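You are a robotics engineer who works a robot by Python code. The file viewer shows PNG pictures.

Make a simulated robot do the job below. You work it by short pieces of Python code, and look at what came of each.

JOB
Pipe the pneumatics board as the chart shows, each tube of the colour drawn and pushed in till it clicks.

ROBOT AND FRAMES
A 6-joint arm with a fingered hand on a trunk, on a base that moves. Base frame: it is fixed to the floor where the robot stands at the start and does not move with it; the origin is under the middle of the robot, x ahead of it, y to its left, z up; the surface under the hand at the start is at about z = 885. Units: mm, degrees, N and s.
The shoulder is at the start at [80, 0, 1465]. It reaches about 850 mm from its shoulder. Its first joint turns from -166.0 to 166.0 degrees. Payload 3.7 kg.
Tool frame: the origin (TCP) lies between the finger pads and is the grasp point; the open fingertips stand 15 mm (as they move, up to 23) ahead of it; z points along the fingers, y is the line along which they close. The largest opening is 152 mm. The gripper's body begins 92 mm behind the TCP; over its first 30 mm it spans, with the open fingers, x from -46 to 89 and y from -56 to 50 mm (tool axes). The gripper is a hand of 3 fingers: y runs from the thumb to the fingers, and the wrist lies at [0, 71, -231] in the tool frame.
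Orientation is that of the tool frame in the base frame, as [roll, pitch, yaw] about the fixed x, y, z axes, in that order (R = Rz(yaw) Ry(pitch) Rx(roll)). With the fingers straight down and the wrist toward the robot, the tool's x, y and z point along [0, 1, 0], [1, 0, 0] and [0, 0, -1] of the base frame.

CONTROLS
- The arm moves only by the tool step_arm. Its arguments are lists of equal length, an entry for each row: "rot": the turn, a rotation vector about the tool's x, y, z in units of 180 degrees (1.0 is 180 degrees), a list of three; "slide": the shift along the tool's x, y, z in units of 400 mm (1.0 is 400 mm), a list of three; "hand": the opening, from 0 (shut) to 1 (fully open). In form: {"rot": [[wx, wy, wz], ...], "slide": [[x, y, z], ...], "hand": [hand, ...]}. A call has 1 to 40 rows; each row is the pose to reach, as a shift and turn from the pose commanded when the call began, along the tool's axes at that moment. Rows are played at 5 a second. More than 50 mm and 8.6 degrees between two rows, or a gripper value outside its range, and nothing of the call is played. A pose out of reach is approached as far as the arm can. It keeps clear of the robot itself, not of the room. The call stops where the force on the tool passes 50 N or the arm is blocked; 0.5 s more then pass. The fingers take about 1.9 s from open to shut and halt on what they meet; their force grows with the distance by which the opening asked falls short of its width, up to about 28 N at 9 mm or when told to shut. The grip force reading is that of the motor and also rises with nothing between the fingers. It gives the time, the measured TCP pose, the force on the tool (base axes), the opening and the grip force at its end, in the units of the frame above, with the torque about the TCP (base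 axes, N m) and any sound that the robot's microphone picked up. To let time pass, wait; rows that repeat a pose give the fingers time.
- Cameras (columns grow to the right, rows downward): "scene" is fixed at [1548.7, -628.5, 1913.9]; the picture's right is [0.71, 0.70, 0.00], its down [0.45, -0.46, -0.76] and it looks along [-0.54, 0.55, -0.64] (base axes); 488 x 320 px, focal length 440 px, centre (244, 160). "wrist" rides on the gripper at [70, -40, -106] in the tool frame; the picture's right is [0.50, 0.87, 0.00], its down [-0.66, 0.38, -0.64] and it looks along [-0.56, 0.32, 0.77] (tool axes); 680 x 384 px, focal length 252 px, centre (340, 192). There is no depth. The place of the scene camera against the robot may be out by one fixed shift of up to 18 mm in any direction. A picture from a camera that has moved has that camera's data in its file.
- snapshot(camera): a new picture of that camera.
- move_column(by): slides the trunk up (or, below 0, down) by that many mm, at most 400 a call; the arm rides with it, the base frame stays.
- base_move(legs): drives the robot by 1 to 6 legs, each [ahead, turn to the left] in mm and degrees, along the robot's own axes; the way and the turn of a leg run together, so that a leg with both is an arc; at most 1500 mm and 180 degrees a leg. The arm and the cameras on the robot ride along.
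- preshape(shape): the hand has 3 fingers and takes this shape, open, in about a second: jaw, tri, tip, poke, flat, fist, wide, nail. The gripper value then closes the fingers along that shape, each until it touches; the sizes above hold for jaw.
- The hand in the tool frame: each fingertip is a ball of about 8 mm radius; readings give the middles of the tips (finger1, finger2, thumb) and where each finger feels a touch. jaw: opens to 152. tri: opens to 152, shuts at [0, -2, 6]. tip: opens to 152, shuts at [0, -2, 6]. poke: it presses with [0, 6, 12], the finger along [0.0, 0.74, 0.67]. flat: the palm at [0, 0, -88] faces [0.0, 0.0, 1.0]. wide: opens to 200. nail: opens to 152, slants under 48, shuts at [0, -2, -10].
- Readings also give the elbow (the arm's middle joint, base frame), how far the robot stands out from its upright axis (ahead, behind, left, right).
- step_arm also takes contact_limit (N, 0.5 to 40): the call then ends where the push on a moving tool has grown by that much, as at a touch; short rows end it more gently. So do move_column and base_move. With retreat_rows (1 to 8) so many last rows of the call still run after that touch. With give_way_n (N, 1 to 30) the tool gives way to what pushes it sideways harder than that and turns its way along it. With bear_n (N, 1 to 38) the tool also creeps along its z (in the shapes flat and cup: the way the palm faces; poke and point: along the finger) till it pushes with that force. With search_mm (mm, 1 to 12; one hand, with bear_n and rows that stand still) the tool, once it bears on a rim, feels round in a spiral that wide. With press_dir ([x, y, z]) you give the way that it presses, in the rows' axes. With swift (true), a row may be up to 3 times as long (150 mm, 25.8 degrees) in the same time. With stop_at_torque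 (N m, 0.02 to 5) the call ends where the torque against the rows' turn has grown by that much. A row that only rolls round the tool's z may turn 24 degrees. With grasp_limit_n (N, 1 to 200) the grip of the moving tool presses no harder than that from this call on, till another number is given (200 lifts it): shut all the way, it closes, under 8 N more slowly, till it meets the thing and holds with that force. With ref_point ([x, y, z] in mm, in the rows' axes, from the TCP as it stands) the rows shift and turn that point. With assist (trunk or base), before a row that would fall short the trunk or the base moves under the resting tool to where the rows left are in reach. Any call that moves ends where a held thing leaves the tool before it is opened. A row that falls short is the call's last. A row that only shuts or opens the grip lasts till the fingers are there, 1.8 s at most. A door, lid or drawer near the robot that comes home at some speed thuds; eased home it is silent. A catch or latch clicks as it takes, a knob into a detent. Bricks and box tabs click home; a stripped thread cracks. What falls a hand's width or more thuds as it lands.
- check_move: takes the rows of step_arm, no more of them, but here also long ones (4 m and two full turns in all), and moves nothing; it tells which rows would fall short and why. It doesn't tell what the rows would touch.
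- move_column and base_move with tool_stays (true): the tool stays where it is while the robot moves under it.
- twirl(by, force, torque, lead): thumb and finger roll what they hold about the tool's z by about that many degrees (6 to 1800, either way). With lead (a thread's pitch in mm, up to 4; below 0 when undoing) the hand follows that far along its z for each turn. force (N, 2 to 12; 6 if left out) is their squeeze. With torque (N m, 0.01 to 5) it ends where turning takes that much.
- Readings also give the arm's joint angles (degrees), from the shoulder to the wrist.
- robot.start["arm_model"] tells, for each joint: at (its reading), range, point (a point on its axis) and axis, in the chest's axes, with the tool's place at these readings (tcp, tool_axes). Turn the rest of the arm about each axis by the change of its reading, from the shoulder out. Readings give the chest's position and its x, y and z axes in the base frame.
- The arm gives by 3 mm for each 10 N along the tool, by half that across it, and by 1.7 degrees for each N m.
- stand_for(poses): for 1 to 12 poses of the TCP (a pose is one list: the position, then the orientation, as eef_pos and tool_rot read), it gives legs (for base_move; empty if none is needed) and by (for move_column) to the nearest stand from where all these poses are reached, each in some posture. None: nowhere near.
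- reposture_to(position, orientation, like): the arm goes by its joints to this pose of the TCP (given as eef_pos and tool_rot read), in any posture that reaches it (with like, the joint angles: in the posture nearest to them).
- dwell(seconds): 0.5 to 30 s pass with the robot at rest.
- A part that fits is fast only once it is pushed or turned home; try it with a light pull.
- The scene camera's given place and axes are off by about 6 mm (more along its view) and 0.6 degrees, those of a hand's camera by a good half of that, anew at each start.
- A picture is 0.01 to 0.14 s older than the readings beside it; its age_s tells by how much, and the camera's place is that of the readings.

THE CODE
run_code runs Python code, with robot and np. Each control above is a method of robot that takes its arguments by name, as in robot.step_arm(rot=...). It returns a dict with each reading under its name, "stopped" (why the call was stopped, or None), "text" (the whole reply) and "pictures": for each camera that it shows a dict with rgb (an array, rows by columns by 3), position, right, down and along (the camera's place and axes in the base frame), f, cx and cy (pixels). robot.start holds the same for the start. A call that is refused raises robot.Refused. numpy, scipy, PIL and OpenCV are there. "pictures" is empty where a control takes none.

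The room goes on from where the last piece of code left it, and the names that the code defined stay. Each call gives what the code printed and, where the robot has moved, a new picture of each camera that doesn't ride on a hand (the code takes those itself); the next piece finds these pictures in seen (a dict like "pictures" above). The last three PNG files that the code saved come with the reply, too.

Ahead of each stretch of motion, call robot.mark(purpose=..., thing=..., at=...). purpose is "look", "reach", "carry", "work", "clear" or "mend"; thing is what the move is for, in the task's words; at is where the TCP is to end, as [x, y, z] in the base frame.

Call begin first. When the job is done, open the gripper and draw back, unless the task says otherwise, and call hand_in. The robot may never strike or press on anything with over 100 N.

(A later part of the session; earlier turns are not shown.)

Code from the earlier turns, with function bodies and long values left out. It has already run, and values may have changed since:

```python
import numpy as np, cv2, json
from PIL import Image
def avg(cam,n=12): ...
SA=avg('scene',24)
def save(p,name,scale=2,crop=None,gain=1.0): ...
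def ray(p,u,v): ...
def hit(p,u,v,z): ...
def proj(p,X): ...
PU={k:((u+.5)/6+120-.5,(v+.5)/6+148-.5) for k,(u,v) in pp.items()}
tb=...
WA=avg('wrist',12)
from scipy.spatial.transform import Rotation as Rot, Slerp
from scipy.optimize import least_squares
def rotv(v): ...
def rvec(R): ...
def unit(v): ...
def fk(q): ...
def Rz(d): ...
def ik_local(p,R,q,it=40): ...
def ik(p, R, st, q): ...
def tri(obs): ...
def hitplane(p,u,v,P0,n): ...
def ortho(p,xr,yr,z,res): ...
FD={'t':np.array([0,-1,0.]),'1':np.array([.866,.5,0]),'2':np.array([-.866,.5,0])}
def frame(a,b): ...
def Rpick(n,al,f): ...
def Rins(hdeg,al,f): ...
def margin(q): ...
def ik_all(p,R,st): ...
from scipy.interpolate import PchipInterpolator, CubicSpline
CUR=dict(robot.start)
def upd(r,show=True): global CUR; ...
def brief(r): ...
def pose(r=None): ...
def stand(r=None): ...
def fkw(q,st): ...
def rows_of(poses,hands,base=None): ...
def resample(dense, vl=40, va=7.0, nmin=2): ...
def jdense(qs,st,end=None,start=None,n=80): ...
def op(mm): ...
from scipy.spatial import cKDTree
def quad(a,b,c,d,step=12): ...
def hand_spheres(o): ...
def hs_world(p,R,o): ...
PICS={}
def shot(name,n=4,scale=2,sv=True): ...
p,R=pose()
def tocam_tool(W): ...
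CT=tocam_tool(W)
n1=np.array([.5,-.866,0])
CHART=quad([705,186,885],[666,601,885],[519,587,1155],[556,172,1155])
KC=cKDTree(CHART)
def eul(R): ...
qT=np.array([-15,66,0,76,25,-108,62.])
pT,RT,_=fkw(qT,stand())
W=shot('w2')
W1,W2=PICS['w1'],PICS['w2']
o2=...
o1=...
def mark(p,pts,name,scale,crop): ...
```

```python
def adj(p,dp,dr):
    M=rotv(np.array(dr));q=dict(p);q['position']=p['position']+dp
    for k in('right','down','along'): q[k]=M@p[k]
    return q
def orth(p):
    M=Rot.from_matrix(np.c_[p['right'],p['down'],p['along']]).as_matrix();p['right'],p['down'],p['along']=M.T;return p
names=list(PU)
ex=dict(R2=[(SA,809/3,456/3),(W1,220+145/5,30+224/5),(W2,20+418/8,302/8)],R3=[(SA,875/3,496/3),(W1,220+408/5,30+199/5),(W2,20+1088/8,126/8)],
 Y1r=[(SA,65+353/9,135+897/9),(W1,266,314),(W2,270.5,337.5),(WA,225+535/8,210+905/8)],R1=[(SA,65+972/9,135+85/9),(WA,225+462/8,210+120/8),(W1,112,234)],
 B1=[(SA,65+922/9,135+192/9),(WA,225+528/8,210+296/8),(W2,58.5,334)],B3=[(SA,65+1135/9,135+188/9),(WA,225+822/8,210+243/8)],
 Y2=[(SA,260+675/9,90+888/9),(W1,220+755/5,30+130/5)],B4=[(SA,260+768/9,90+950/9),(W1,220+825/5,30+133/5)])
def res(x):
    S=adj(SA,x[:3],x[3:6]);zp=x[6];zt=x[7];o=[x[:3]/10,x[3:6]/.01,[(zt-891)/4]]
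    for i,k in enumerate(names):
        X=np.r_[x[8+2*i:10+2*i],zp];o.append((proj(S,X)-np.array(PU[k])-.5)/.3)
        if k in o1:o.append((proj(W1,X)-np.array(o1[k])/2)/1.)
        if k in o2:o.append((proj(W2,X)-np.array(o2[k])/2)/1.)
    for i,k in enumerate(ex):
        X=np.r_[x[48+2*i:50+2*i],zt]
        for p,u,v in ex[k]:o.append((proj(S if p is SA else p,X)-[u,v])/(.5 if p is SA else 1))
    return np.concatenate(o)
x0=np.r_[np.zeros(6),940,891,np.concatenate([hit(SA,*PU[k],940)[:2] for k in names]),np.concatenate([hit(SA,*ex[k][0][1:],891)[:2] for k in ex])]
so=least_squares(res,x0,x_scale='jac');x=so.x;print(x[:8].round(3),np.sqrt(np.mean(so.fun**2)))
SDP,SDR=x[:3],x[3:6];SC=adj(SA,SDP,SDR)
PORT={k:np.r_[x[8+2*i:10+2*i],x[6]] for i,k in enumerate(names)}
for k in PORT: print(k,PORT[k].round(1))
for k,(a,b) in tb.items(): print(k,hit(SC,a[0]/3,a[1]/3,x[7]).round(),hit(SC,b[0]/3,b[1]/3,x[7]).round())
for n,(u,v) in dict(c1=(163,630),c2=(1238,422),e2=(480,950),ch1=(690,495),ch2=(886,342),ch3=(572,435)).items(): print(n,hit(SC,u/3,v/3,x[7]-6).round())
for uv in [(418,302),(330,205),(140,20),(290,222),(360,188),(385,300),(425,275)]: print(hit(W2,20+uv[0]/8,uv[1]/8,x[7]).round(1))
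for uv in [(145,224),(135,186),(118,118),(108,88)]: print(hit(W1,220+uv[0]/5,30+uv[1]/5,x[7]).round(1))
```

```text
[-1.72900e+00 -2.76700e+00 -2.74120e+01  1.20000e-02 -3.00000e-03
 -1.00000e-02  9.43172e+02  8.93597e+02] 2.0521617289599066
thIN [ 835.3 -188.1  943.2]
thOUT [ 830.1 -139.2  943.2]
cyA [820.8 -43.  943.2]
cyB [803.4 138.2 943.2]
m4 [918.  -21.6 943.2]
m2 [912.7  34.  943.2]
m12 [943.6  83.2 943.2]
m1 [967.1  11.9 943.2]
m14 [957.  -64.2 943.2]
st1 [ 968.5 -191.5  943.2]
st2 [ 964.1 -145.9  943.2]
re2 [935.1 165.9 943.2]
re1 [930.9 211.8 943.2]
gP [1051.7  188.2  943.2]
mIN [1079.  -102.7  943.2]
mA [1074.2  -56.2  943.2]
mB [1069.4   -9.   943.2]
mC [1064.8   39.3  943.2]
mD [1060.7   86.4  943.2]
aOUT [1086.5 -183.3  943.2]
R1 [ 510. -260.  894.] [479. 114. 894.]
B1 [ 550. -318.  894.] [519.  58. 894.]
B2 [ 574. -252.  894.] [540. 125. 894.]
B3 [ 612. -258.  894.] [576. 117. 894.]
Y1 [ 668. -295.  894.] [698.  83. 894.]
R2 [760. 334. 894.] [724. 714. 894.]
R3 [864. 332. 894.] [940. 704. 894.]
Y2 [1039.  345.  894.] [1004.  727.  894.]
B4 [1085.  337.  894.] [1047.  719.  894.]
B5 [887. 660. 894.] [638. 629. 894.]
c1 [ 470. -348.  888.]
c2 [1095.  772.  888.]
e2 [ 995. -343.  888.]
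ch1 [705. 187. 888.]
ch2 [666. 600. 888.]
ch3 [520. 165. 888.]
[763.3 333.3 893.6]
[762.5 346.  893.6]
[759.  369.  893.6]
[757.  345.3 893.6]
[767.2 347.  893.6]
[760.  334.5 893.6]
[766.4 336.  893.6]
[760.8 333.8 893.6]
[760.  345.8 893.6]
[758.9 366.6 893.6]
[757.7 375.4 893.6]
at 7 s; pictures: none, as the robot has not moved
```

```python
C1=np.array([470,-350.]);EX=np.array([.9956,.0935]);EY=np.array([-.0935,.9956])
def good(q): return margin(q)>5 and q[3]>24 and abs(q[5])>12
def best(p,R,st,seeds=((25,-70,60),(-40,-80,-100),(40,-80,100),(0,-80,150),(0,-80,-150),(0,-70,0))):
    B=Rz(st[2]);w=B.T@(np.array(p)+R@[0,71,-231]-[st[0],st[1],st[3]])
    if np.linalg.norm(w-[80,0,0])>604: return None
    j1=-np.degrees(np.arctan2(w[1],w[0]-80))
    for s in seeds:
        q,e=ik(p,R,st,[j1,60,0,60,*s])
        if e<1 and good(q): return q
picks={'R1':([481,88,892],[-.08,1,0]),'B1':([521,32,892],[-.08,1,0]),'B2':([542,99,892],[-.08,1,0]),'B3':([578,91,892],[-.08,1,0]),'Y1':([696,57,892],[.08,1,0])}
for s in (250,350,450):
  b=C1+EX*s-EY*310
  for zc in (1200,1275,1350):
    st=(b[0],b[1],95.3,zc);print(s,zc,np.round(b))
    print('  picks',{k:(lambda q:None if q is None else q.round().astype(int).tolist())(best(P,Rpick(n,36,'1'),st)) for k,(P,n) in picks.items()})
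    print('  ins',{k:[h for h in range(0,271,30) if best(PORT[k]+[0,0,14],Rins(h,33,'1'),st) is not None] for k in ('thOUT','cyA','m14','m1','st1','mB','aOUT')})
```

```text
250 1200 [ 748. -635.]
  picks {'R1': [-16, 45, 0, 70, 25, -77, 62], 'B1': [-14, 33, 0, 92, 26, -87, 65], 'B2': [-9, 43, 0, 73, 29, -81, 57], 'B3': [-5, 40, 0, 78, 31, -85, 56], 'Y1': [6, 32, 0, 94, 32, -92, 59]}
  ins {'thOUT': [120], 'cyA': [60, 90, 120, 180], 'm14': [60, 90, 120, 180], 'm1': [30, 60, 90, 120, 150], 'st1': [60, 90, 120], 'mB': [30, 60, 90, 150], 'aOUT': [30, 60, 90, 150]}
250 1275 [ 748. -635.]
  picks {'R1': [-16, 42, 0, 58, 27, -64, 56], 'B1': [-13, 29, 0, 83, 27, -75, 59], 'B2': [-9, 40, 0, 62, 31, -69, 50], 'B3': [-5, 37, 0, 68, 32, -73, 49], 'Y1': [6, 27, 0, 85, 32, -81, 51]}
  ins {'thOUT': [60, 90, 120, 180], 'cyA': [60, 90, 120, 180], 'm14': [30, 60, 90, 150, 180], 'm1': [30, 60, 90, 150], 'st1': [30, 60, 90, 150], 'mB': [30, 60, 90], 'aOUT': [30, 60, 90, 150]}
250 1350 [ 748. -635.]
  picks {'R1': [-16, 45, 0, 36, 34, -48, 44], 'B1': [-13, 27, 0, 69, 30, -62, 51], 'B2': [-9, 42, 0, 42, 36, -54, 39], 'B3': [-5, 37, 0, 51, 36, -60, 38], 'Y1': [6, 25, 0, 72, 34, -68, 43]}
  ins {'thOUT': [60, 90, 120, 180], 'cyA': [60, 90, 120, 180], 'm14': [30, 60, 90, 150], 'm1': [30, 60, 90, 150], 'st1': [30, 60, 90, 150, 180], 'mB': [30, 60, 90, 120], 'aOUT': [30, 60, 90, 120, 150]}
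350 1200 [ 847. -626.]
  picks {'R1': [-26, 52, 0, 53, 20, -65, 68], 'B1': [-25, 39, 0, 81, 19, -79, 72], 'B2': [-19, 48, 0, 63, 23, -72, 64], 'B3': [-16, 44, 0, 71, 25, -77, 63], 'Y1': [-7, 32, 0, 94, 24, -87, 68]}
  ins {'thOUT': [150], 'cyA': [90, 120, 150, 210], 'm14': [60, 90, 120, 180], 'm1': [60, 90, 120, 180], 'st1': [], 'mB': [30, 60, 90, 120, 150], 'aOUT': [60, 90, 120]}
350 1275 [ 847. -626.]
  picks {'R1': [-26, 52, 0, 37, 24, -50, 61], 'B1': [-25, 35, 0, 72, 20, -66, 68], 'B2': [-19, 46, 0, 50, 26, -59, 57], 'B3': [-16, 41, 0, 61, 27, -65, 57], 'Y1': [-7, 27, 0, 85, 25, -75, 62]}
  ins {'thOUT': [90, 120], 'cyA': [60, 90, 120, 180, 210], 'm14': [60, 90, 120, 180], 'm1': [60, 90, 120, 180], 'st1': [60, 120], 'mB': [30, 60, 90, 150], 'aOUT': [30, 60, 90, 150]}
350 1350 [ 847. -626.]
  picks {'R1': None, 'B1': [-25, 35, 0, 56, 24, -51, 61], 'B2': None, 'B3': [-16, 43, 0, 40, 33, -49, 46], 'Y1': [-7, 26, 0, 72, 28, -61, 55]}
  ins {'thOUT': [60, 90, 120, 180, 210], 'cyA': [60, 90, 120, 180, 210], 'm14': [60, 90, 120, 150, 180], 'm1': [30, 60, 90, 120, 150], 'st1': [60, 90, 150, 180], 'mB': [30, 60, 90, 150], 'aOUT': [30, 60, 90, 150, 180]}
450 1200 [ 947. -617.]
  picks {'R1': None, 'B1': [-35, 48, 0, 62, 13, -67, 79], 'B2': [-29, 59, 0, 39, 19, -57, 68], 'B3': [-26, 51, 0, 56, 19, -66, 69], 'Y1': [-20, 36, 0, 87, 16, -81, 76]}
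  ins {'thOUT': [150], 'cyA': [90, 120, 150, 210], 'm14': [90, 120, 150], 'm1': [60, 90, 120, 180], 'st1': [], 'mB': [60, 90, 120, 180], 'aOUT': []}
450 1275 [ 947. -617.]
  picks {'R1': None, 'B1': [-35, 46, 0, 50, 15, -53, 75], 'B2': None, 'B3': [-26, 51, 0, 40, 23, -51, 62], 'Y1': [-20, 32, 0, 78, 17, -68, 72]}
  ins {'thOUT': [90, 120, 150, 210], 'cyA': [90, 120, 150, 210], 'm14': [60, 90, 120, 180, 210], 'm1': [60, 90, 120, 180], 'st1': [], 'mB': [60, 90, 120, 180], 'aOUT': [60, 120]}
450 1350 [ 947. -617.]
  picks {'R1': None, 'B1': None, 'B2': None, 'B3': None, 'Y1': [-20, 31, 0, 63, 20, -53, 67]}
  ins {'thOUT': [90, 120, 150, 180, 210], 'cyA': [60, 90, 120, 150, 180, 210], 'm14': [60, 90, 120, 180, 210], 'm1': [60, 90, 120, 180], 'st1': [60, 90, 120, 180], 'mB': [30, 60, 90, 120, 150, 180], 'aOUT': [60, 90, 150, 180]}
at 7 s; pictures: none, as the robot has not moved
```

```python
def sim_legs(b,legs,n=12):
    x,y,h=b;out=[]
    for a,t in legs:
        for i in range(n):
            hm=np.radians(h+t/n/2);x+=a/n*np.cos(hm);y+=a/n*np.sin(hm);h+=t/n;out.append((x,y,h))
    return np.array(out)
w1=hit(SC,0,815/3,0);w2=hit(SC,160/3,712/3,0);w3=hit(SC,860/3,230/3,0);print(w1.round(),w2.round(),w3.round())
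print('wall from wrist',hit(W1,0,627/2,0).round(),hit(W1,205/2,768/2,0).round())
def dtable(x,y):
    d=np.array([x,y])-C1;a=d@EX;b=d@EY
    return np.hypot(max(-a,a-730,0),max(-b,b-1060,0))
legs=[[110,-84.7],[300,0],[590,90],[270,0],[90,90]]
P=sim_legs((0,0,0),legs)
for x_,y_,h_ in P[2::3]: print(round(x_),round(y_),round(h_),'table',round(dtable(x_,y_)),'wall',round((np.array([x_,y_])-w2[:2])@EX))
```

```text
[-281. -501.    0.] [-298. -201.    0.] [-537. 2097.    0.]
wall from wrist [-253. -594.    0.] [ -215. -1342.     0.]
27 -5 -21 table 409 wall 342
50 -19 -42 table 387 wall 364
67 -41 -64 table 373 wall 378
74 -68 -85 table 368 wall 383
81 -142 -85 table 368 wall 383
88 -217 -85 table 368 wall 383
95 -292 -85 table 368 wall 383
102 -366 -85 table 368 wall 383
144 -507 -62 table 362 wall 411
236 -621 -40 table 358 wall 493
365 -691 -17 table 356 wall 614
511 -706 5 table 358 wall 758
578 -700 5 table 358 wall 826
645 -693 5 table 358 wall 893
712 -687 5 table 358 wall 961
780 -681 5 table 358 wall 1028
801 -675 28 table 354 wall 1050
819 -660 50 table 342 wall 1069
829 -641 73 table 323 wall 1081
831 -619 95 table 301 wall 1086
at 7 s; pictures: none, as the robot has not moved
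```

```python
print('desk',hit(W2,840/2,668/2,850).round(),hit(W2,805/2,598/2,850).round(),hit(W2,716/2,555/2,100).round(),'stool',hit(W2,790/2,628/2,600).round())
robot.mark(purpose='reach',thing='red tube',at=[570,90,1265])
r=upd(robot.base_move(legs=[[110,-84.7],[300,0],[590,90]]))
print(r['text'])
W=shot('w3')
```

```text
desk [ 1272. -1616.   850.] [ 1216. -1059.   850.] [ 1542. -1805.   100.] stool [ 1356. -1723.   600.]
t 17.4 p [1231.2, -457.9, 1264.4] rot [137.1, -39.3, 64.0] F [0.4, 0.1, 0.1] op 39.4 gf 0.1 stop None
   q [-14.9, 65.7, 0.0, 76.1, 25.4, -107.9, 61.8] base [511.0, -712.4, 4.7] zc 1356.9 tips [[24.0, 13.6, 6.2], [-24.1, 14.0, 6.3], [0.0, -29.1, 5.5]] {'stops so far': 1, 'cut short': 'leg 3'}
clock: 17.4
eef_pos: [1231.2, -457.9, 1264.4]
tool_rot: [137.1, -39.3, 64.0]
ft_force: [0.4, 0.1, 0.1]
moment: [0.01, 0.0, 0.01]
opening: 39.4
gripper_force: 0.1
shape: jaw
fingertips: [[24.0, 13.6, 6.2], [-24.1, 14.0, 6.3], [0.0, -29.1, 5.5]]
joint angles: [-14.9, 65.7, 0.0, 76.1, 25.4, -107.9, 61.8]
elbow: [897.9, -597.3, 1249.3]
trunk travel left (down, up): [-718.0, 122.0]
robot x, y, heading: [511.0, -712.4, 4.7]
stands out: [770.0, 268.0, 304.0, 304.0]
chest position: [510.6, -711.6, 1356.9]
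chest axes: [[0.9969, 0.079, -0.0006], [-0.079, 0.9969, -0.0002], [0.0005, 0.0003, 1.0]]
stops so far: 1
cut short: leg 3
at 17 s; pictures: scene, w3.png
```

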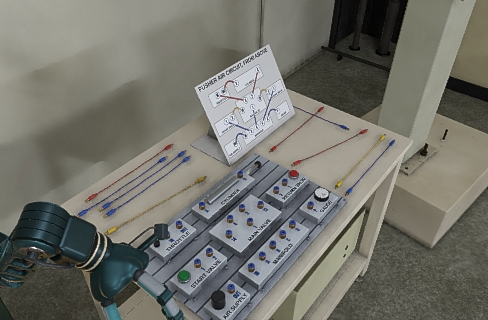

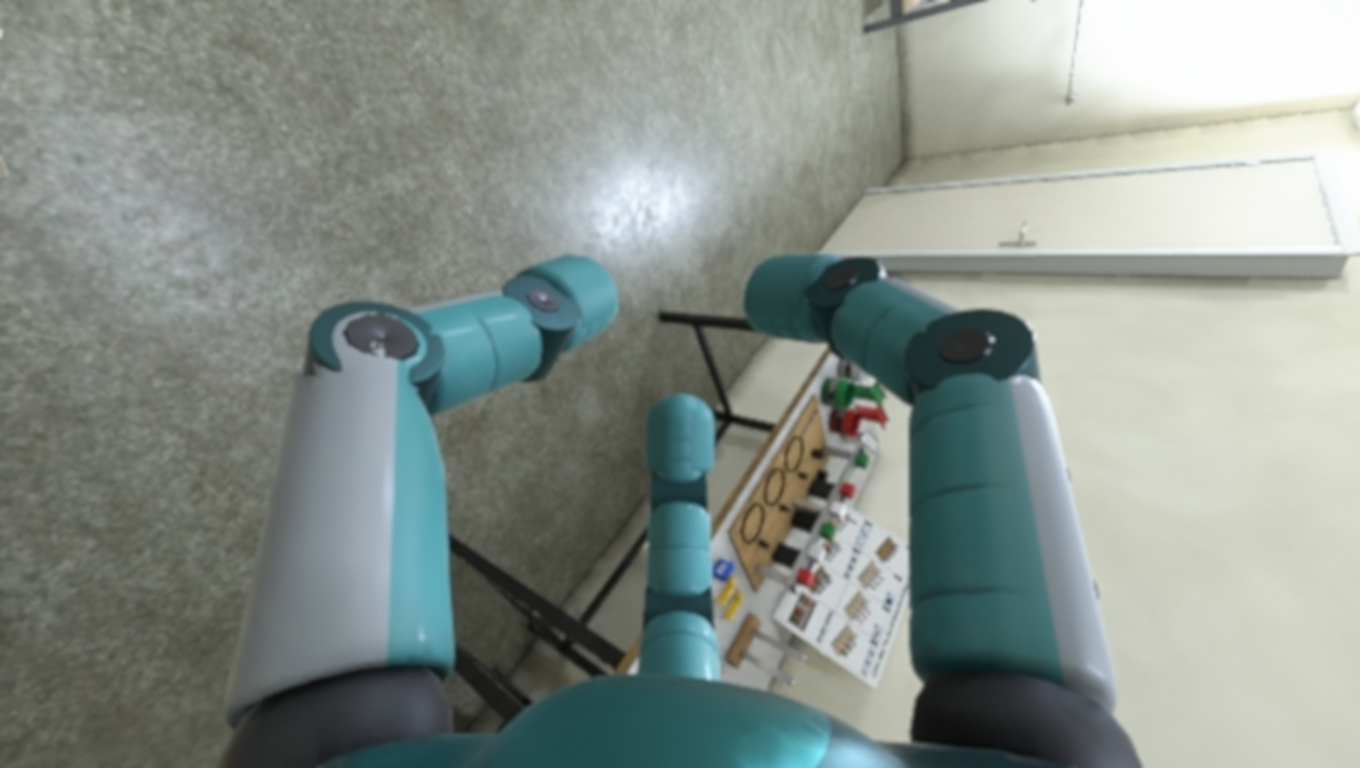

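```python
legs=[[268,0],[90,90.6]]
print(sim_legs(CUR['robot x, y, heading'],legs)[-1])
r=upd(robot.base_move(legs=legs))
W=shot('w4')
```

```text
[ 830.14583036 -628.41326771   95.3       ]
t 23.3 p [565.2, 89.3, 1263.6] rot [137.1, -39.2, 154.3] F [-1.0, -0.2, -1.1] op 39.4 gf 0.0 stop None
   q [-14.9, 65.7, 0.0, 76.1, 25.3, -107.8, 61.9] base [828.2, -629.4, 95.1] zc 1357.7 tips [[24.0, 13.6, 6.2], [-24.1, 14.0, 6.3], [0.0, -29.1, 5.5]] {'stops so far': 1}
at 23 s; pictures: scene, w4.png
```

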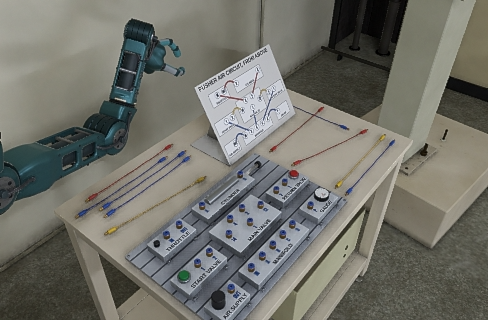

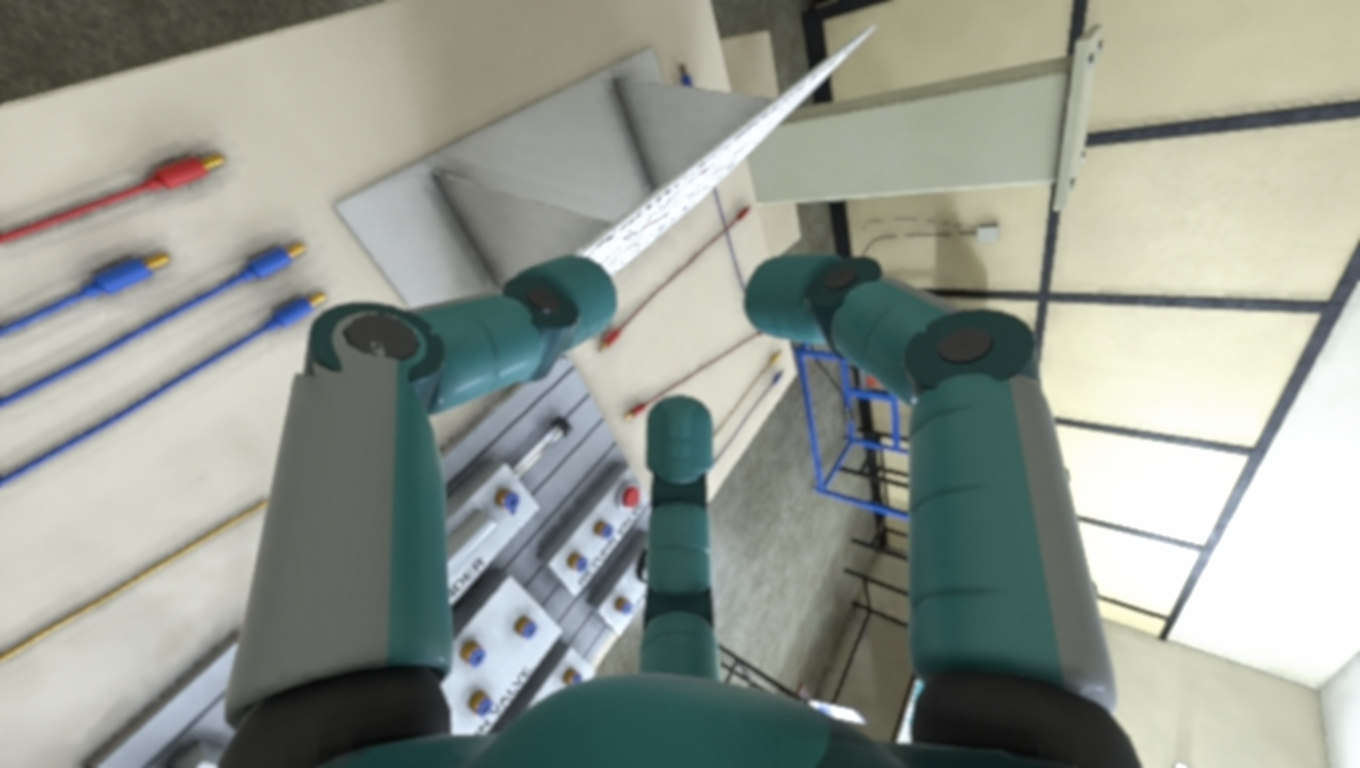

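```python
W4=PICS['w4']
for uv in [(224,160),(203,165),(165,176),(0,238),(168,260),(304,249),(325,298)]: print(hit(W4,uv[0]/2,uv[1]/2,891).round(1))
print('chart corner',hit(W4,335/2,205/2,887).round(),tri([(SC,807/3,133/3),(W4,875/2,26/2)]))
def ldense(wps,n=30):
    # smooth path through poses (first is the start)
    P=np.array([w[0] for w in wps]);Rs=Rot.from_matrix([w[1] for w in wps])
    d=np.r_[0,np.cumsum([np.linalg.norm(P[i+1]-P[i])+3*np.degrees((Rs[i].inv()*Rs[i+1]).magnitude())+1e-3 for i in range(len(P)-1)])]
    ss=np.linspace(0,d[-1],n*(len(P)-1)+1);ss[-1]=d[-1]
    f=PchipInterpolator(d,P) if len(P)>2 else (lambda s:P[0]+(P[1]-P[0])*s/d[-1]);sl=Slerp(d,Rs)
    return [(f(s),sl(s).as_matrix()) for s in ss]
def track(poses,st=None,q=None):
    st=st or stand();q=np.array(CUR['joint angles'] if q is None else q,float);Q=[];E=[]
    for p,R in poses:
        q,e=ik(p,R,st,q);Q.append(q.copy());E.append(e)
    return np.array(Q),np.array(E)
def report(rs,st=None,q=None):
    Q,E=track(rs,st,q);st=st or stand()
    el=[fkw(q,st)[2][2,2] for q in Q]
    cl=min((KC.query(hs_world(p,R,40)[0])[0]-hs_world(p,R,40)[1]).min() for p,R in rs)
    dq=np.abs(np.diff(Q,axis=0)).max() if len(Q)>1 else 0
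    print('rows',len(rs),'err',E.max().round(1),'margin',min(margin(q) for q in Q).round(),'J4min',Q[:,3].min().round(),'|J6|min',np.abs(Q[:,5]).min().round(),'dq',round(dq),'elbow z',round(min(el)),'chart',round(cl),'qend',Q[-1].round())
    return E.max()<1.5 and Q[:,3].min()>18 and cl>8
def go(wps,hand=None,vl=40,va=7,show=True,dry=False,**kw):
    rs=resample(ldense([pose()]+list(wps)),vl,va)
    return play(rs,hand,show,dry,**kw)
HAND=op(40)
def play(rs,hand=None,show=True,dry=False,**kw):
    global HAND
    ok=report(rs)
    if dry: return rs
    assert ok,'path not ok'
    h=HAND if hand is None else hand
    r=upd(robot.step_arm(**rows_of(rs,[h]*len(rs)),**kw),show);HAND=h
    return r
robot.mark(purpose='reach',thing='red tube',at=[481,75,960])
r=upd(robot.move_column(by=-100));W=shot('w5')
n=unit([-.08,1,0]);Rg=Rpick(n,40,'1')
go([(np.array([482,70,965.]),Rg)],op(28),dry=True);
```

```text
[477.2 113.2 891. ]
[476.8 101.4 891. ]
[477.2  80.5 891. ]
[484.4   1.1 891. ]
[520.1  53.2 891. ]
[542.7 123.  891. ]
[578.9 115.6 891. ]
chart corner [523. 160. 887.] (array([ 524.0621414 ,  580.31991953, 1149.31858009]), [array([-0. ,  0.1]), array([ 0.3, -0.2])])
t 25.1 p [566.9, 88.3, 1165.4] rot [137.1, -39.2, 154.3] F [0.2, -0.9, -0.4] op 39.4 gf 0.0 stop None
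   q [-14.9, 65.7, 0.0, 76.0, 25.3, -107.8, 61.8] base [828.2, -629.4, 95.1] zc 1257.1 tips [[24.0, 13.6, 6.2], [-24.1, 14.0, 6.3], [0.0, -29.1, 5.5]] {'stops so far': 1}
rows 8 err 0.0 margin 9.0 J4min 62.0 |J6|min 76.0 dq 6 elbow z 1069 chart 59 qend [-24.  51.   0.  62.  21. -76.  71.]
at 25 s; pictures: scene, w5.png
```

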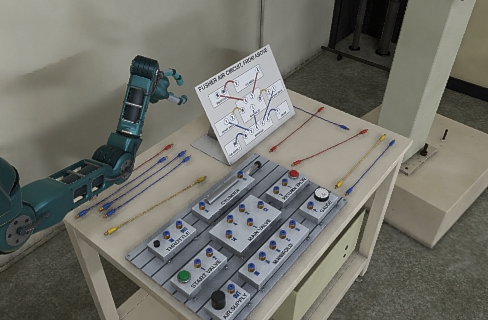

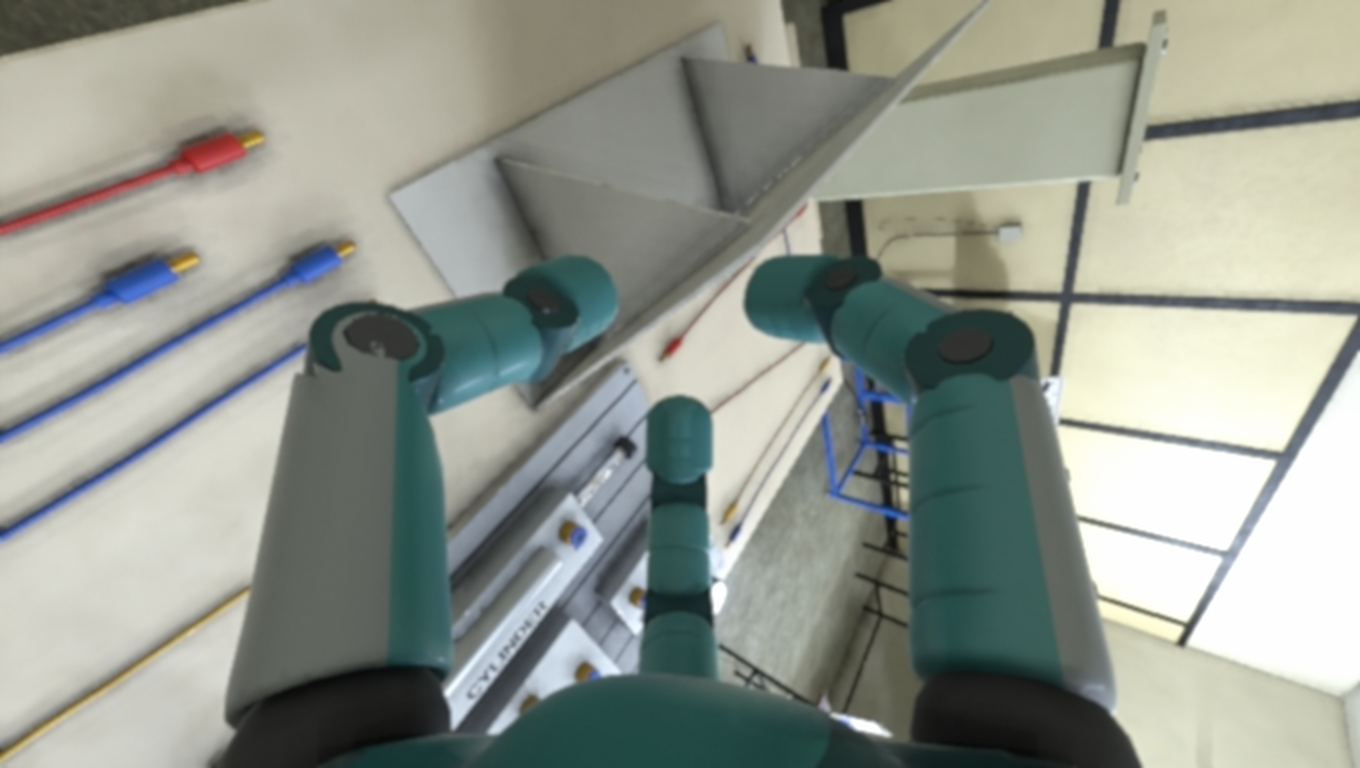

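```python
r=go([(np.array([479,70,960.]),Rg)],op(28))
W=shot('w6',8)
uv=proj(W,[477,90,891]);print(uv,tocam_tool(W)['position'])
save(W,'a.png',8,(int(uv[0])-70,int(uv[1])-50,int(uv[0])+70,int(uv[1])+50))
```

```text
rows 8 err 0.0 margin 9.0 J4min 61.0 |J6|min 75.0 dq 6 elbow z 1069 chart 59 qend [-25.  51.   0.  61.  21. -75.  71.]
t 27.1 p [478.2, 70.6, 957.8] rot [149.0, -41.4, 136.6] F [0.3, 0.4, 0.5] op 27.6 gf 0.0 stop None
   q [-24.7, 50.6, 0.0, 61.3, 20.6, -74.8, 70.9] base [828.2, -629.4, 95.1] zc 1257.1 tips [[18.8, 11.2, 5.8], [-18.6, 10.7, 5.6], [-0.4, -22.9, 6.4]] {"joints allow a turn about the tool's z of": [80.0, -80.0], 'stops so far': 1}
[296.89597211 152.76226459] [  69.41245194  -41.13873527 -107.61001801]
at 27 s; pictures: scene, w6.png, a.png
```

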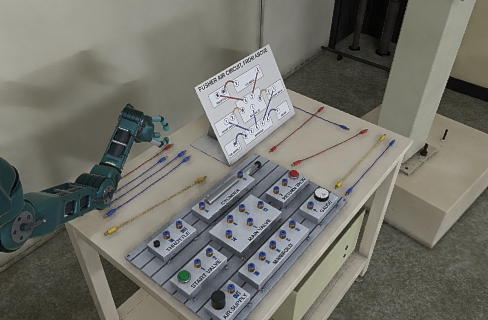

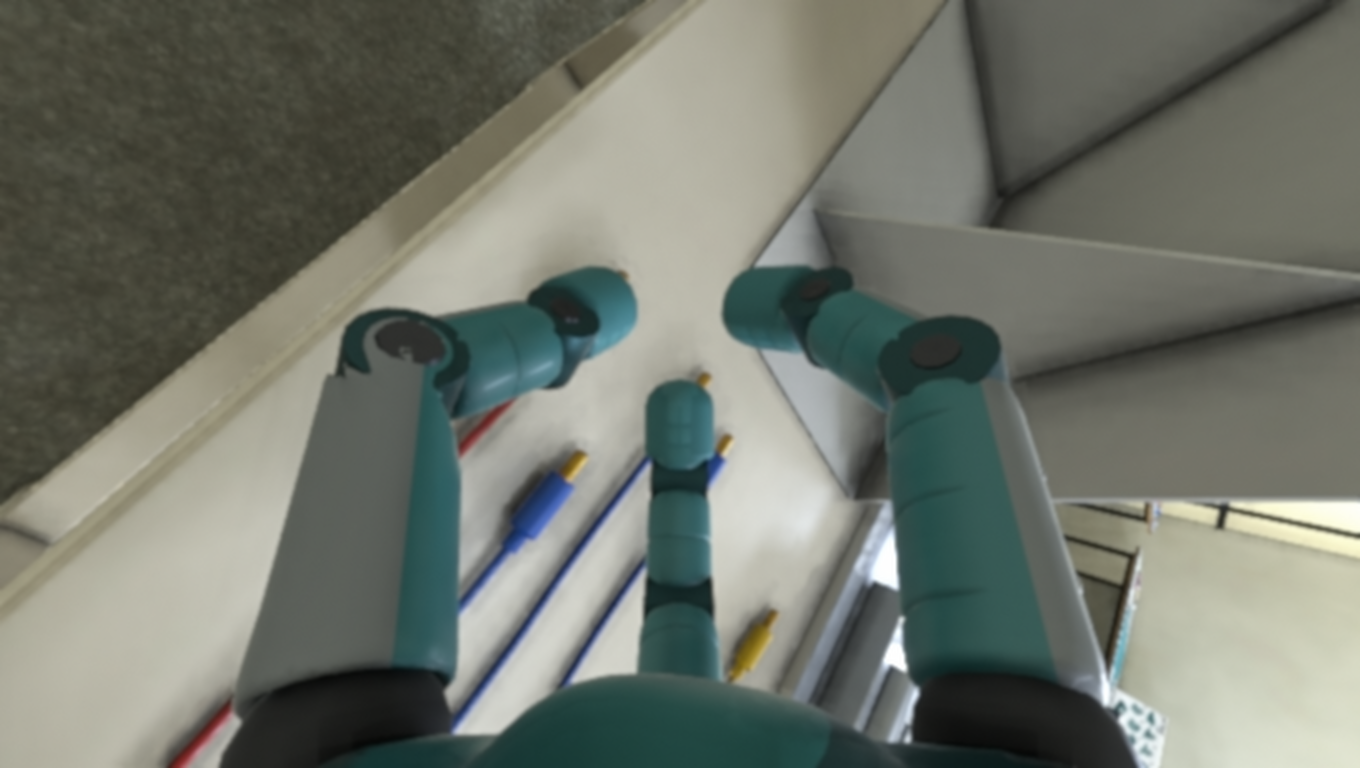

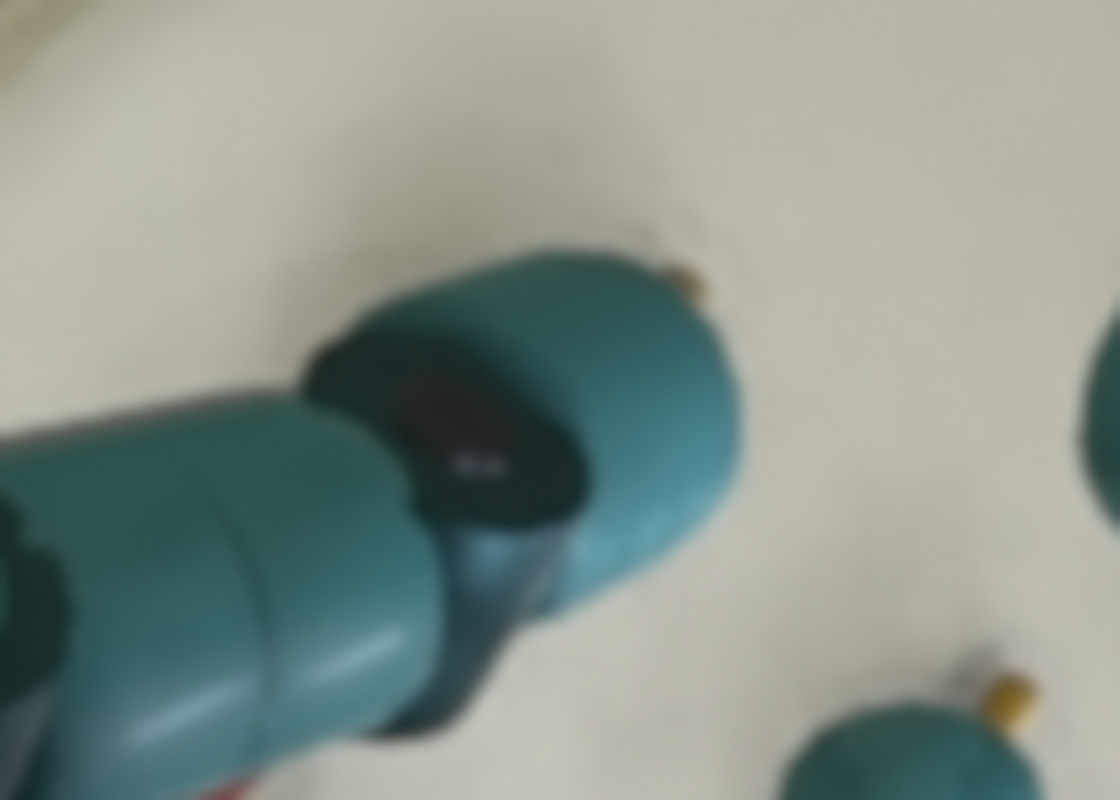

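```python
WA['tp'],WA['tR']=pose(robot.start);WA['r']=robot.start;PICS['w0']=WA
for k in ['w0','w1','w2','w3','w4','w5','w6']:
    W=PICS[k];c=tocam_tool(W);M=np.c_[c['right'],c['down'],c['along']]
    if k=='w0':M0=M
    r_=W['r'];ca=np.array(r_['chest axes']).T;pf,Rf,_,_=fk(r_['joint angles']);pf=ca@pf+r_['chest position']
    print(k,W['position'],c['position'].round(1),np.degrees(rvec(M@M0.T)).round(2),'fk-eef',(pf-W['tp']).round(1))
W=PICS['w6'];save(W,'a.png',12,(235,215,305,295));save(PICS['w5'],'b.png',10,(30,55,190,165))
```

```text
w0 [ 385.6  494.7 1234.8] [  69.9  -41.4 -103.5] [-0.  0.  0.] fk-eef [-0.4  0.4 -0.9]
w1 [ 619.4  390.5 1384.3] [  68.8  -40.8 -104.2] [ 0.21  0.13 -0.08] fk-eef [-1.  -0.3  1.1]
w2 [ 663.   267.7 1347.4] [  69.7  -40.9 -105.3] [0.12 0.08 0.07] fk-eef [0.5 1.  0.6]
w3 [1149.4 -393.2 1346.6] [  69.3  -40.9 -105.6] [0.09 0.02 0.1 ] fk-eef [-0.7  1.2 -0.5]
w4 [ 502.4    7.8 1348.1] [  69.9  -38.3 -106.7] [0.16 0.18 0.07] fk-eef [ 0.8 -0.5  1.8]
w5 [ 502.1    8.2 1247.2] [  70.   -40.5 -103.7] [ 0.16  0.09 -0.01] fk-eef [ 0.3  1.5 -1. ]
w6 [ 412.2    8.2 1057. ] [  69.4  -41.1 -107.6] [0.13 0.1  0.04] fk-eef [ 1.5  0.4 -0.5]
at 27 s; pictures: a.png, b.png
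```

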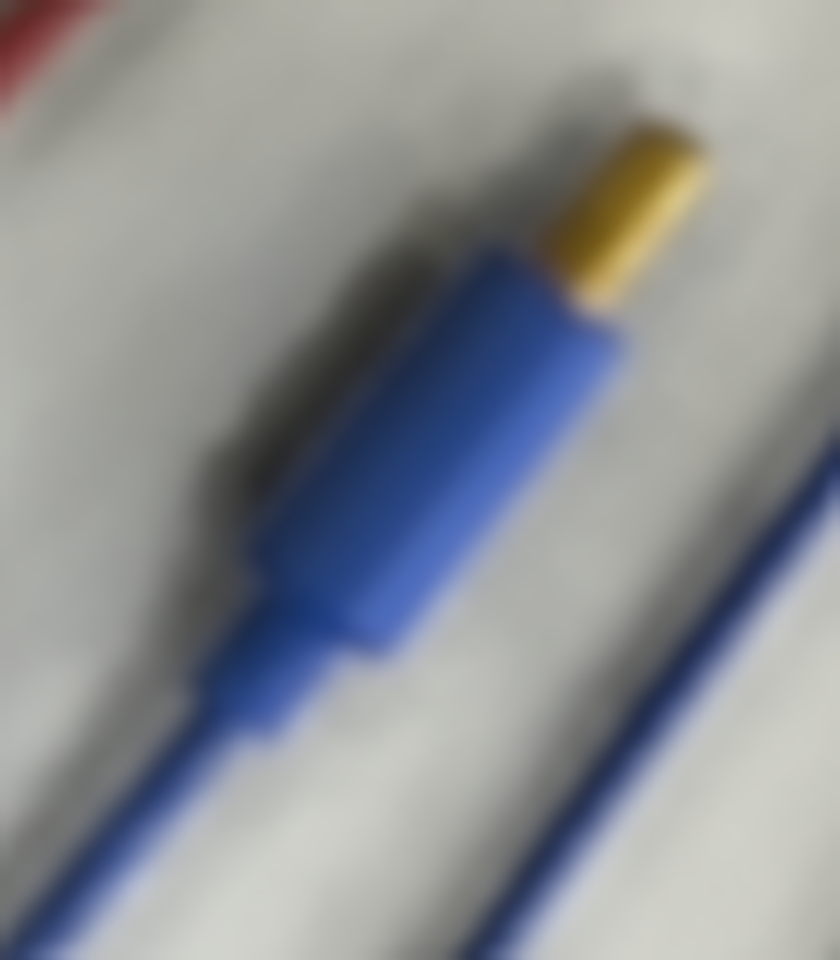

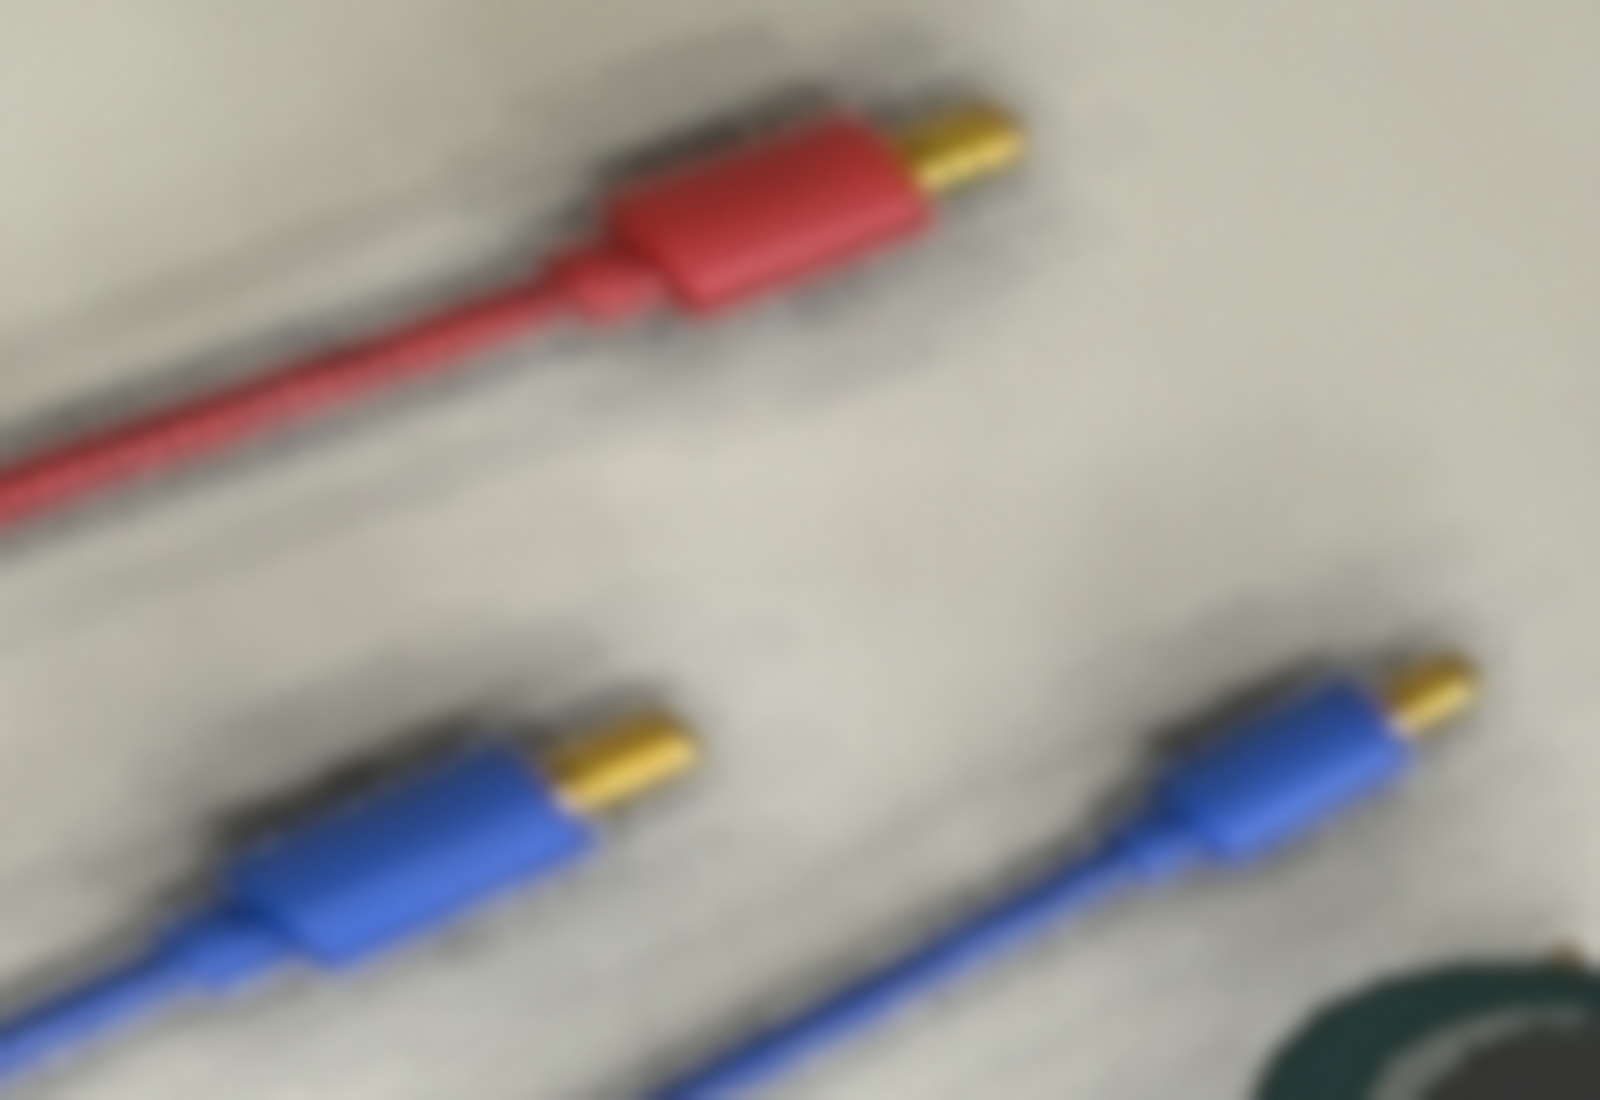

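```python
from scipy.special import ndtr
from scipy.spatial import ConvexHull
DIM=dict(Lp=13.,rp=2.8,Ls=24.,rs=5.5,Lb=8.,rb=3.3,rc=2.0)
TH=np.linspace(0,2*np.pi,20,endpoint=False)
def perp(n):
    a=unit(np.cross(n,[0.3,0.2,1.0]) if abs(n[2])<.8 else np.cross(n,[1,0.1,0]));return a,np.cross(n,a)
def cylpts(A,B,r,r2=None):
    a,b=perp(unit(B-A));c=np.outer(np.cos(TH),a)+np.outer(np.sin(TH),b);return np.r_[A+r*c,B+(r if r2 is None else r2)*c]
def sdf(cam,P,G):
    uv=proj(cam,P);eq=ConvexHull(uv).equations;return (G@eq[:,:2].T+eq[:,2]).max(1)
def plug_parts(F,n,D=None):
    D=D or DIM  # F: centre of the sleeve's front face, n: nose direction
    b=F-n*D['Ls'];c=b-n*D['Lb']
    return cylpts(F,F+n*D['Lp'],D['rp']),cylpts(b,F,D['rs']),cylpts(c,b,D['rb']),cylpts(c-n*8,c,D['rc'])
def feats(p):
    if 'ft' in p: return p['ft']
    im=p['f32'];R,G,B=im[...,0],im[...,1],im[...,2];s=(R+G+B)/3+25
    teal=((G-R)/s>.13)&((B-G)/s<.17)
    p['ft']=dict(red=(R-G)/s,blue=(B-(R+G)/2)/s,yel=(np.minimum(G,R)-B)/s,teal=cv2.dilate(teal.astype(np.uint8),np.ones((5,5),np.uint8))>0);return p['ft']
def roi(cam,p,F,n,pad=7,mask=True):
    P=np.vstack(plug_parts(F,n)[:3]);uv=proj(cam,P);H,Wd=p['rgb'].shape[:2]
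    lo=np.maximum(uv.min(0)-pad,0).astype(int);hi=np.minimum(uv.max(0)+pad,[Wd,H]).astype(int)
    U,V=np.meshgrid(np.arange(lo[0],hi[0]),np.arange(lo[1],hi[1]));G=np.c_[U.ravel(),V.ravel()]
    k=sdf(cam,P,G+.5)<pad;G=G[k]
    if mask: G=G[~feats(p)['teal'][G[:,1],G[:,0]]]
    return G
def lin(A,y):
    c=np.linalg.solve(A.T@A+1e-6*np.eye(A.shape[1]),A.T@y);return A@c-y
def plug_res(cam,p,G,F,n,col,D=None,sg=1.1):
    pin,sl,bo,co=[ndtr(-sdf(cam,P,G+.5)/sg) for P in plug_parts(F,n,D)]
    body=np.maximum(sl,np.maximum(bo,co))
    if (cam['position']-F)@n<0: pin=pin*(1-body)
    else: body=body*(1-pin)
    A=np.c_[np.ones(len(G)),body,pin];f=feats(p)
    return np.r_[lin(A,f['yel'][G[:,1],G[:,0]]),lin(A,f['red' if col!='blue' else 'blue'][G[:,1],G[:,0]])]
def overlay(p,cam,parts,scale=8,pad=18,ctr=None):
    uv=proj(cam,np.vstack(parts));c=(uv.min(0)+uv.max(0))/2 if ctr is None else np.array(ctr);h=max(np.ptp(uv,axis=0).max()/2+pad,25)
    sc=480/(2*h);M=np.array([[sc,0,240-sc*(c[0]-.5)],[0,sc,240-sc*(c[1]-.5)]])
    im=np.clip(cv2.warpAffine(p['f32'].astype(np.float32),M,(480,480),flags=cv2.INTER_CUBIC),0,255).astype(np.uint8).copy()
    for P in parts:
        q=(proj(cam,P)-c)*sc+240;q=q[ConvexHull(q).vertices];cv2.polylines(im,[np.round(q*16).astype(np.int32)],True,(0,255,0),1,cv2.LINE_AA,4)
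    return im
def sheet(ims,name,w=3):
    ims=list(ims)
    while len(ims)%w and len(ims)>w: ims.append(np.zeros_like(ims[0]))
    Image.fromarray(np.vstack([np.hstack(ims[i:i+w]) for i in range(0,len(ims),w)])).save(name)
MC=np.zeros(6)
def wcam(p,m=None):
    m=MC if m is None else m
    M=Rot.from_matrix(np.c_[p['right'],p['down'],p['along']]).as_matrix();M2=M@rotv(m[3:])
    return dict(position=p['position']+M@m[:3],right=M2[:,0],down=M2[:,1],along=M2[:,2],f=p['f'],cx=p['cx'],cy=p['cy'])
def nvec(yaw,pit=0): y,t=np.radians([yaw,pit]);return np.array([np.cos(y)*np.cos(t),np.sin(y)*np.cos(t),np.sin(t)])
PL={'R1':('red',[477,101,94],['w0','w4','w5']),'B1':('blue',[521,41,95],['w0','w2','w4','w5','w6']),'B2':('blue',[543,111,95],['w0','w4','w5']),'B3':('blue',[579,103,95],['w0','w4']),
    'R2':('red',[762,346,-84],['w1','w2','w4','w5']),'R3':('red',[868,345,-102],['w1','w4']),'Y1':('yel',[697,68,85],['w1','w6'])}
def fit1(p,col,x0,z=891,cam=None,it=2):
    cam=cam or wcam(p);x=np.array(x0,float)
    for sg,pad in ((3,12),(1.2,6))[-it:]:
        G=roi(cam,p,np.r_[x[:2],z],nvec(x[2]),pad)
        x=least_squares(lambda x:plug_res(cam,p,G,np.r_[x[:2],z],nvec(x[2]),col,sg=sg),x,diff_step=None,x_scale=[1,1,3],method='lm').x
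    return x
ims=[];F1={}
for k,(col,x0,vs) in PL.items():
    for v in vs:
        x=fit1(PICS[v],col,x0);F1[k,v]=x;print(k,v,x.round(1))
        ims.append(cv2.resize(overlay(PICS[v],wcam(PICS[v]),plug_parts(np.r_[x[:2],891],nvec(x[2]))),(240,240),interpolation=cv2.INTER_AREA))
sheet(ims,'a.png',6)
```

```text
R1 w0 [475.8  98.7  95.7]
R1 w4 [476.6 100.2  95.7]
R1 w5 [478.  100.   95.4]
B1 w0 [518.1  39.4  96.3]
B1 w2 [521.3  42.3  95.8]
B1 w4 [519.3  41.8  95.3]
B1 w5 [520.5  41.2  95.2]
B1 w6 [519.3  38.   94.8]
B2 w0 [540.6 108.   97.1]
B2 w4 [542.  110.7  95.3]
B2 w5 [543.  110.2  95.5]
B3 w0 [575.9 101.3  97.8]
B3 w4 [577.6 103.8  95.4]
R2 w1 [760.1 346.1 -84.4]
R2 w2 [761.9 346.6 -84.4]
R2 w4 [758.4 342.9 -87.8]
R2 w5 [758.7 340.9 -87.7]
R3 w1 [ 866.7  343.1 -101.9]
R3 w4 [ 865.3  342.  -105.7]
Y1 w1 [695.2  72.7  86.1]
Y1 w6 [691.7  63.7  86.3]
at 27 s; pictures: a.png
```

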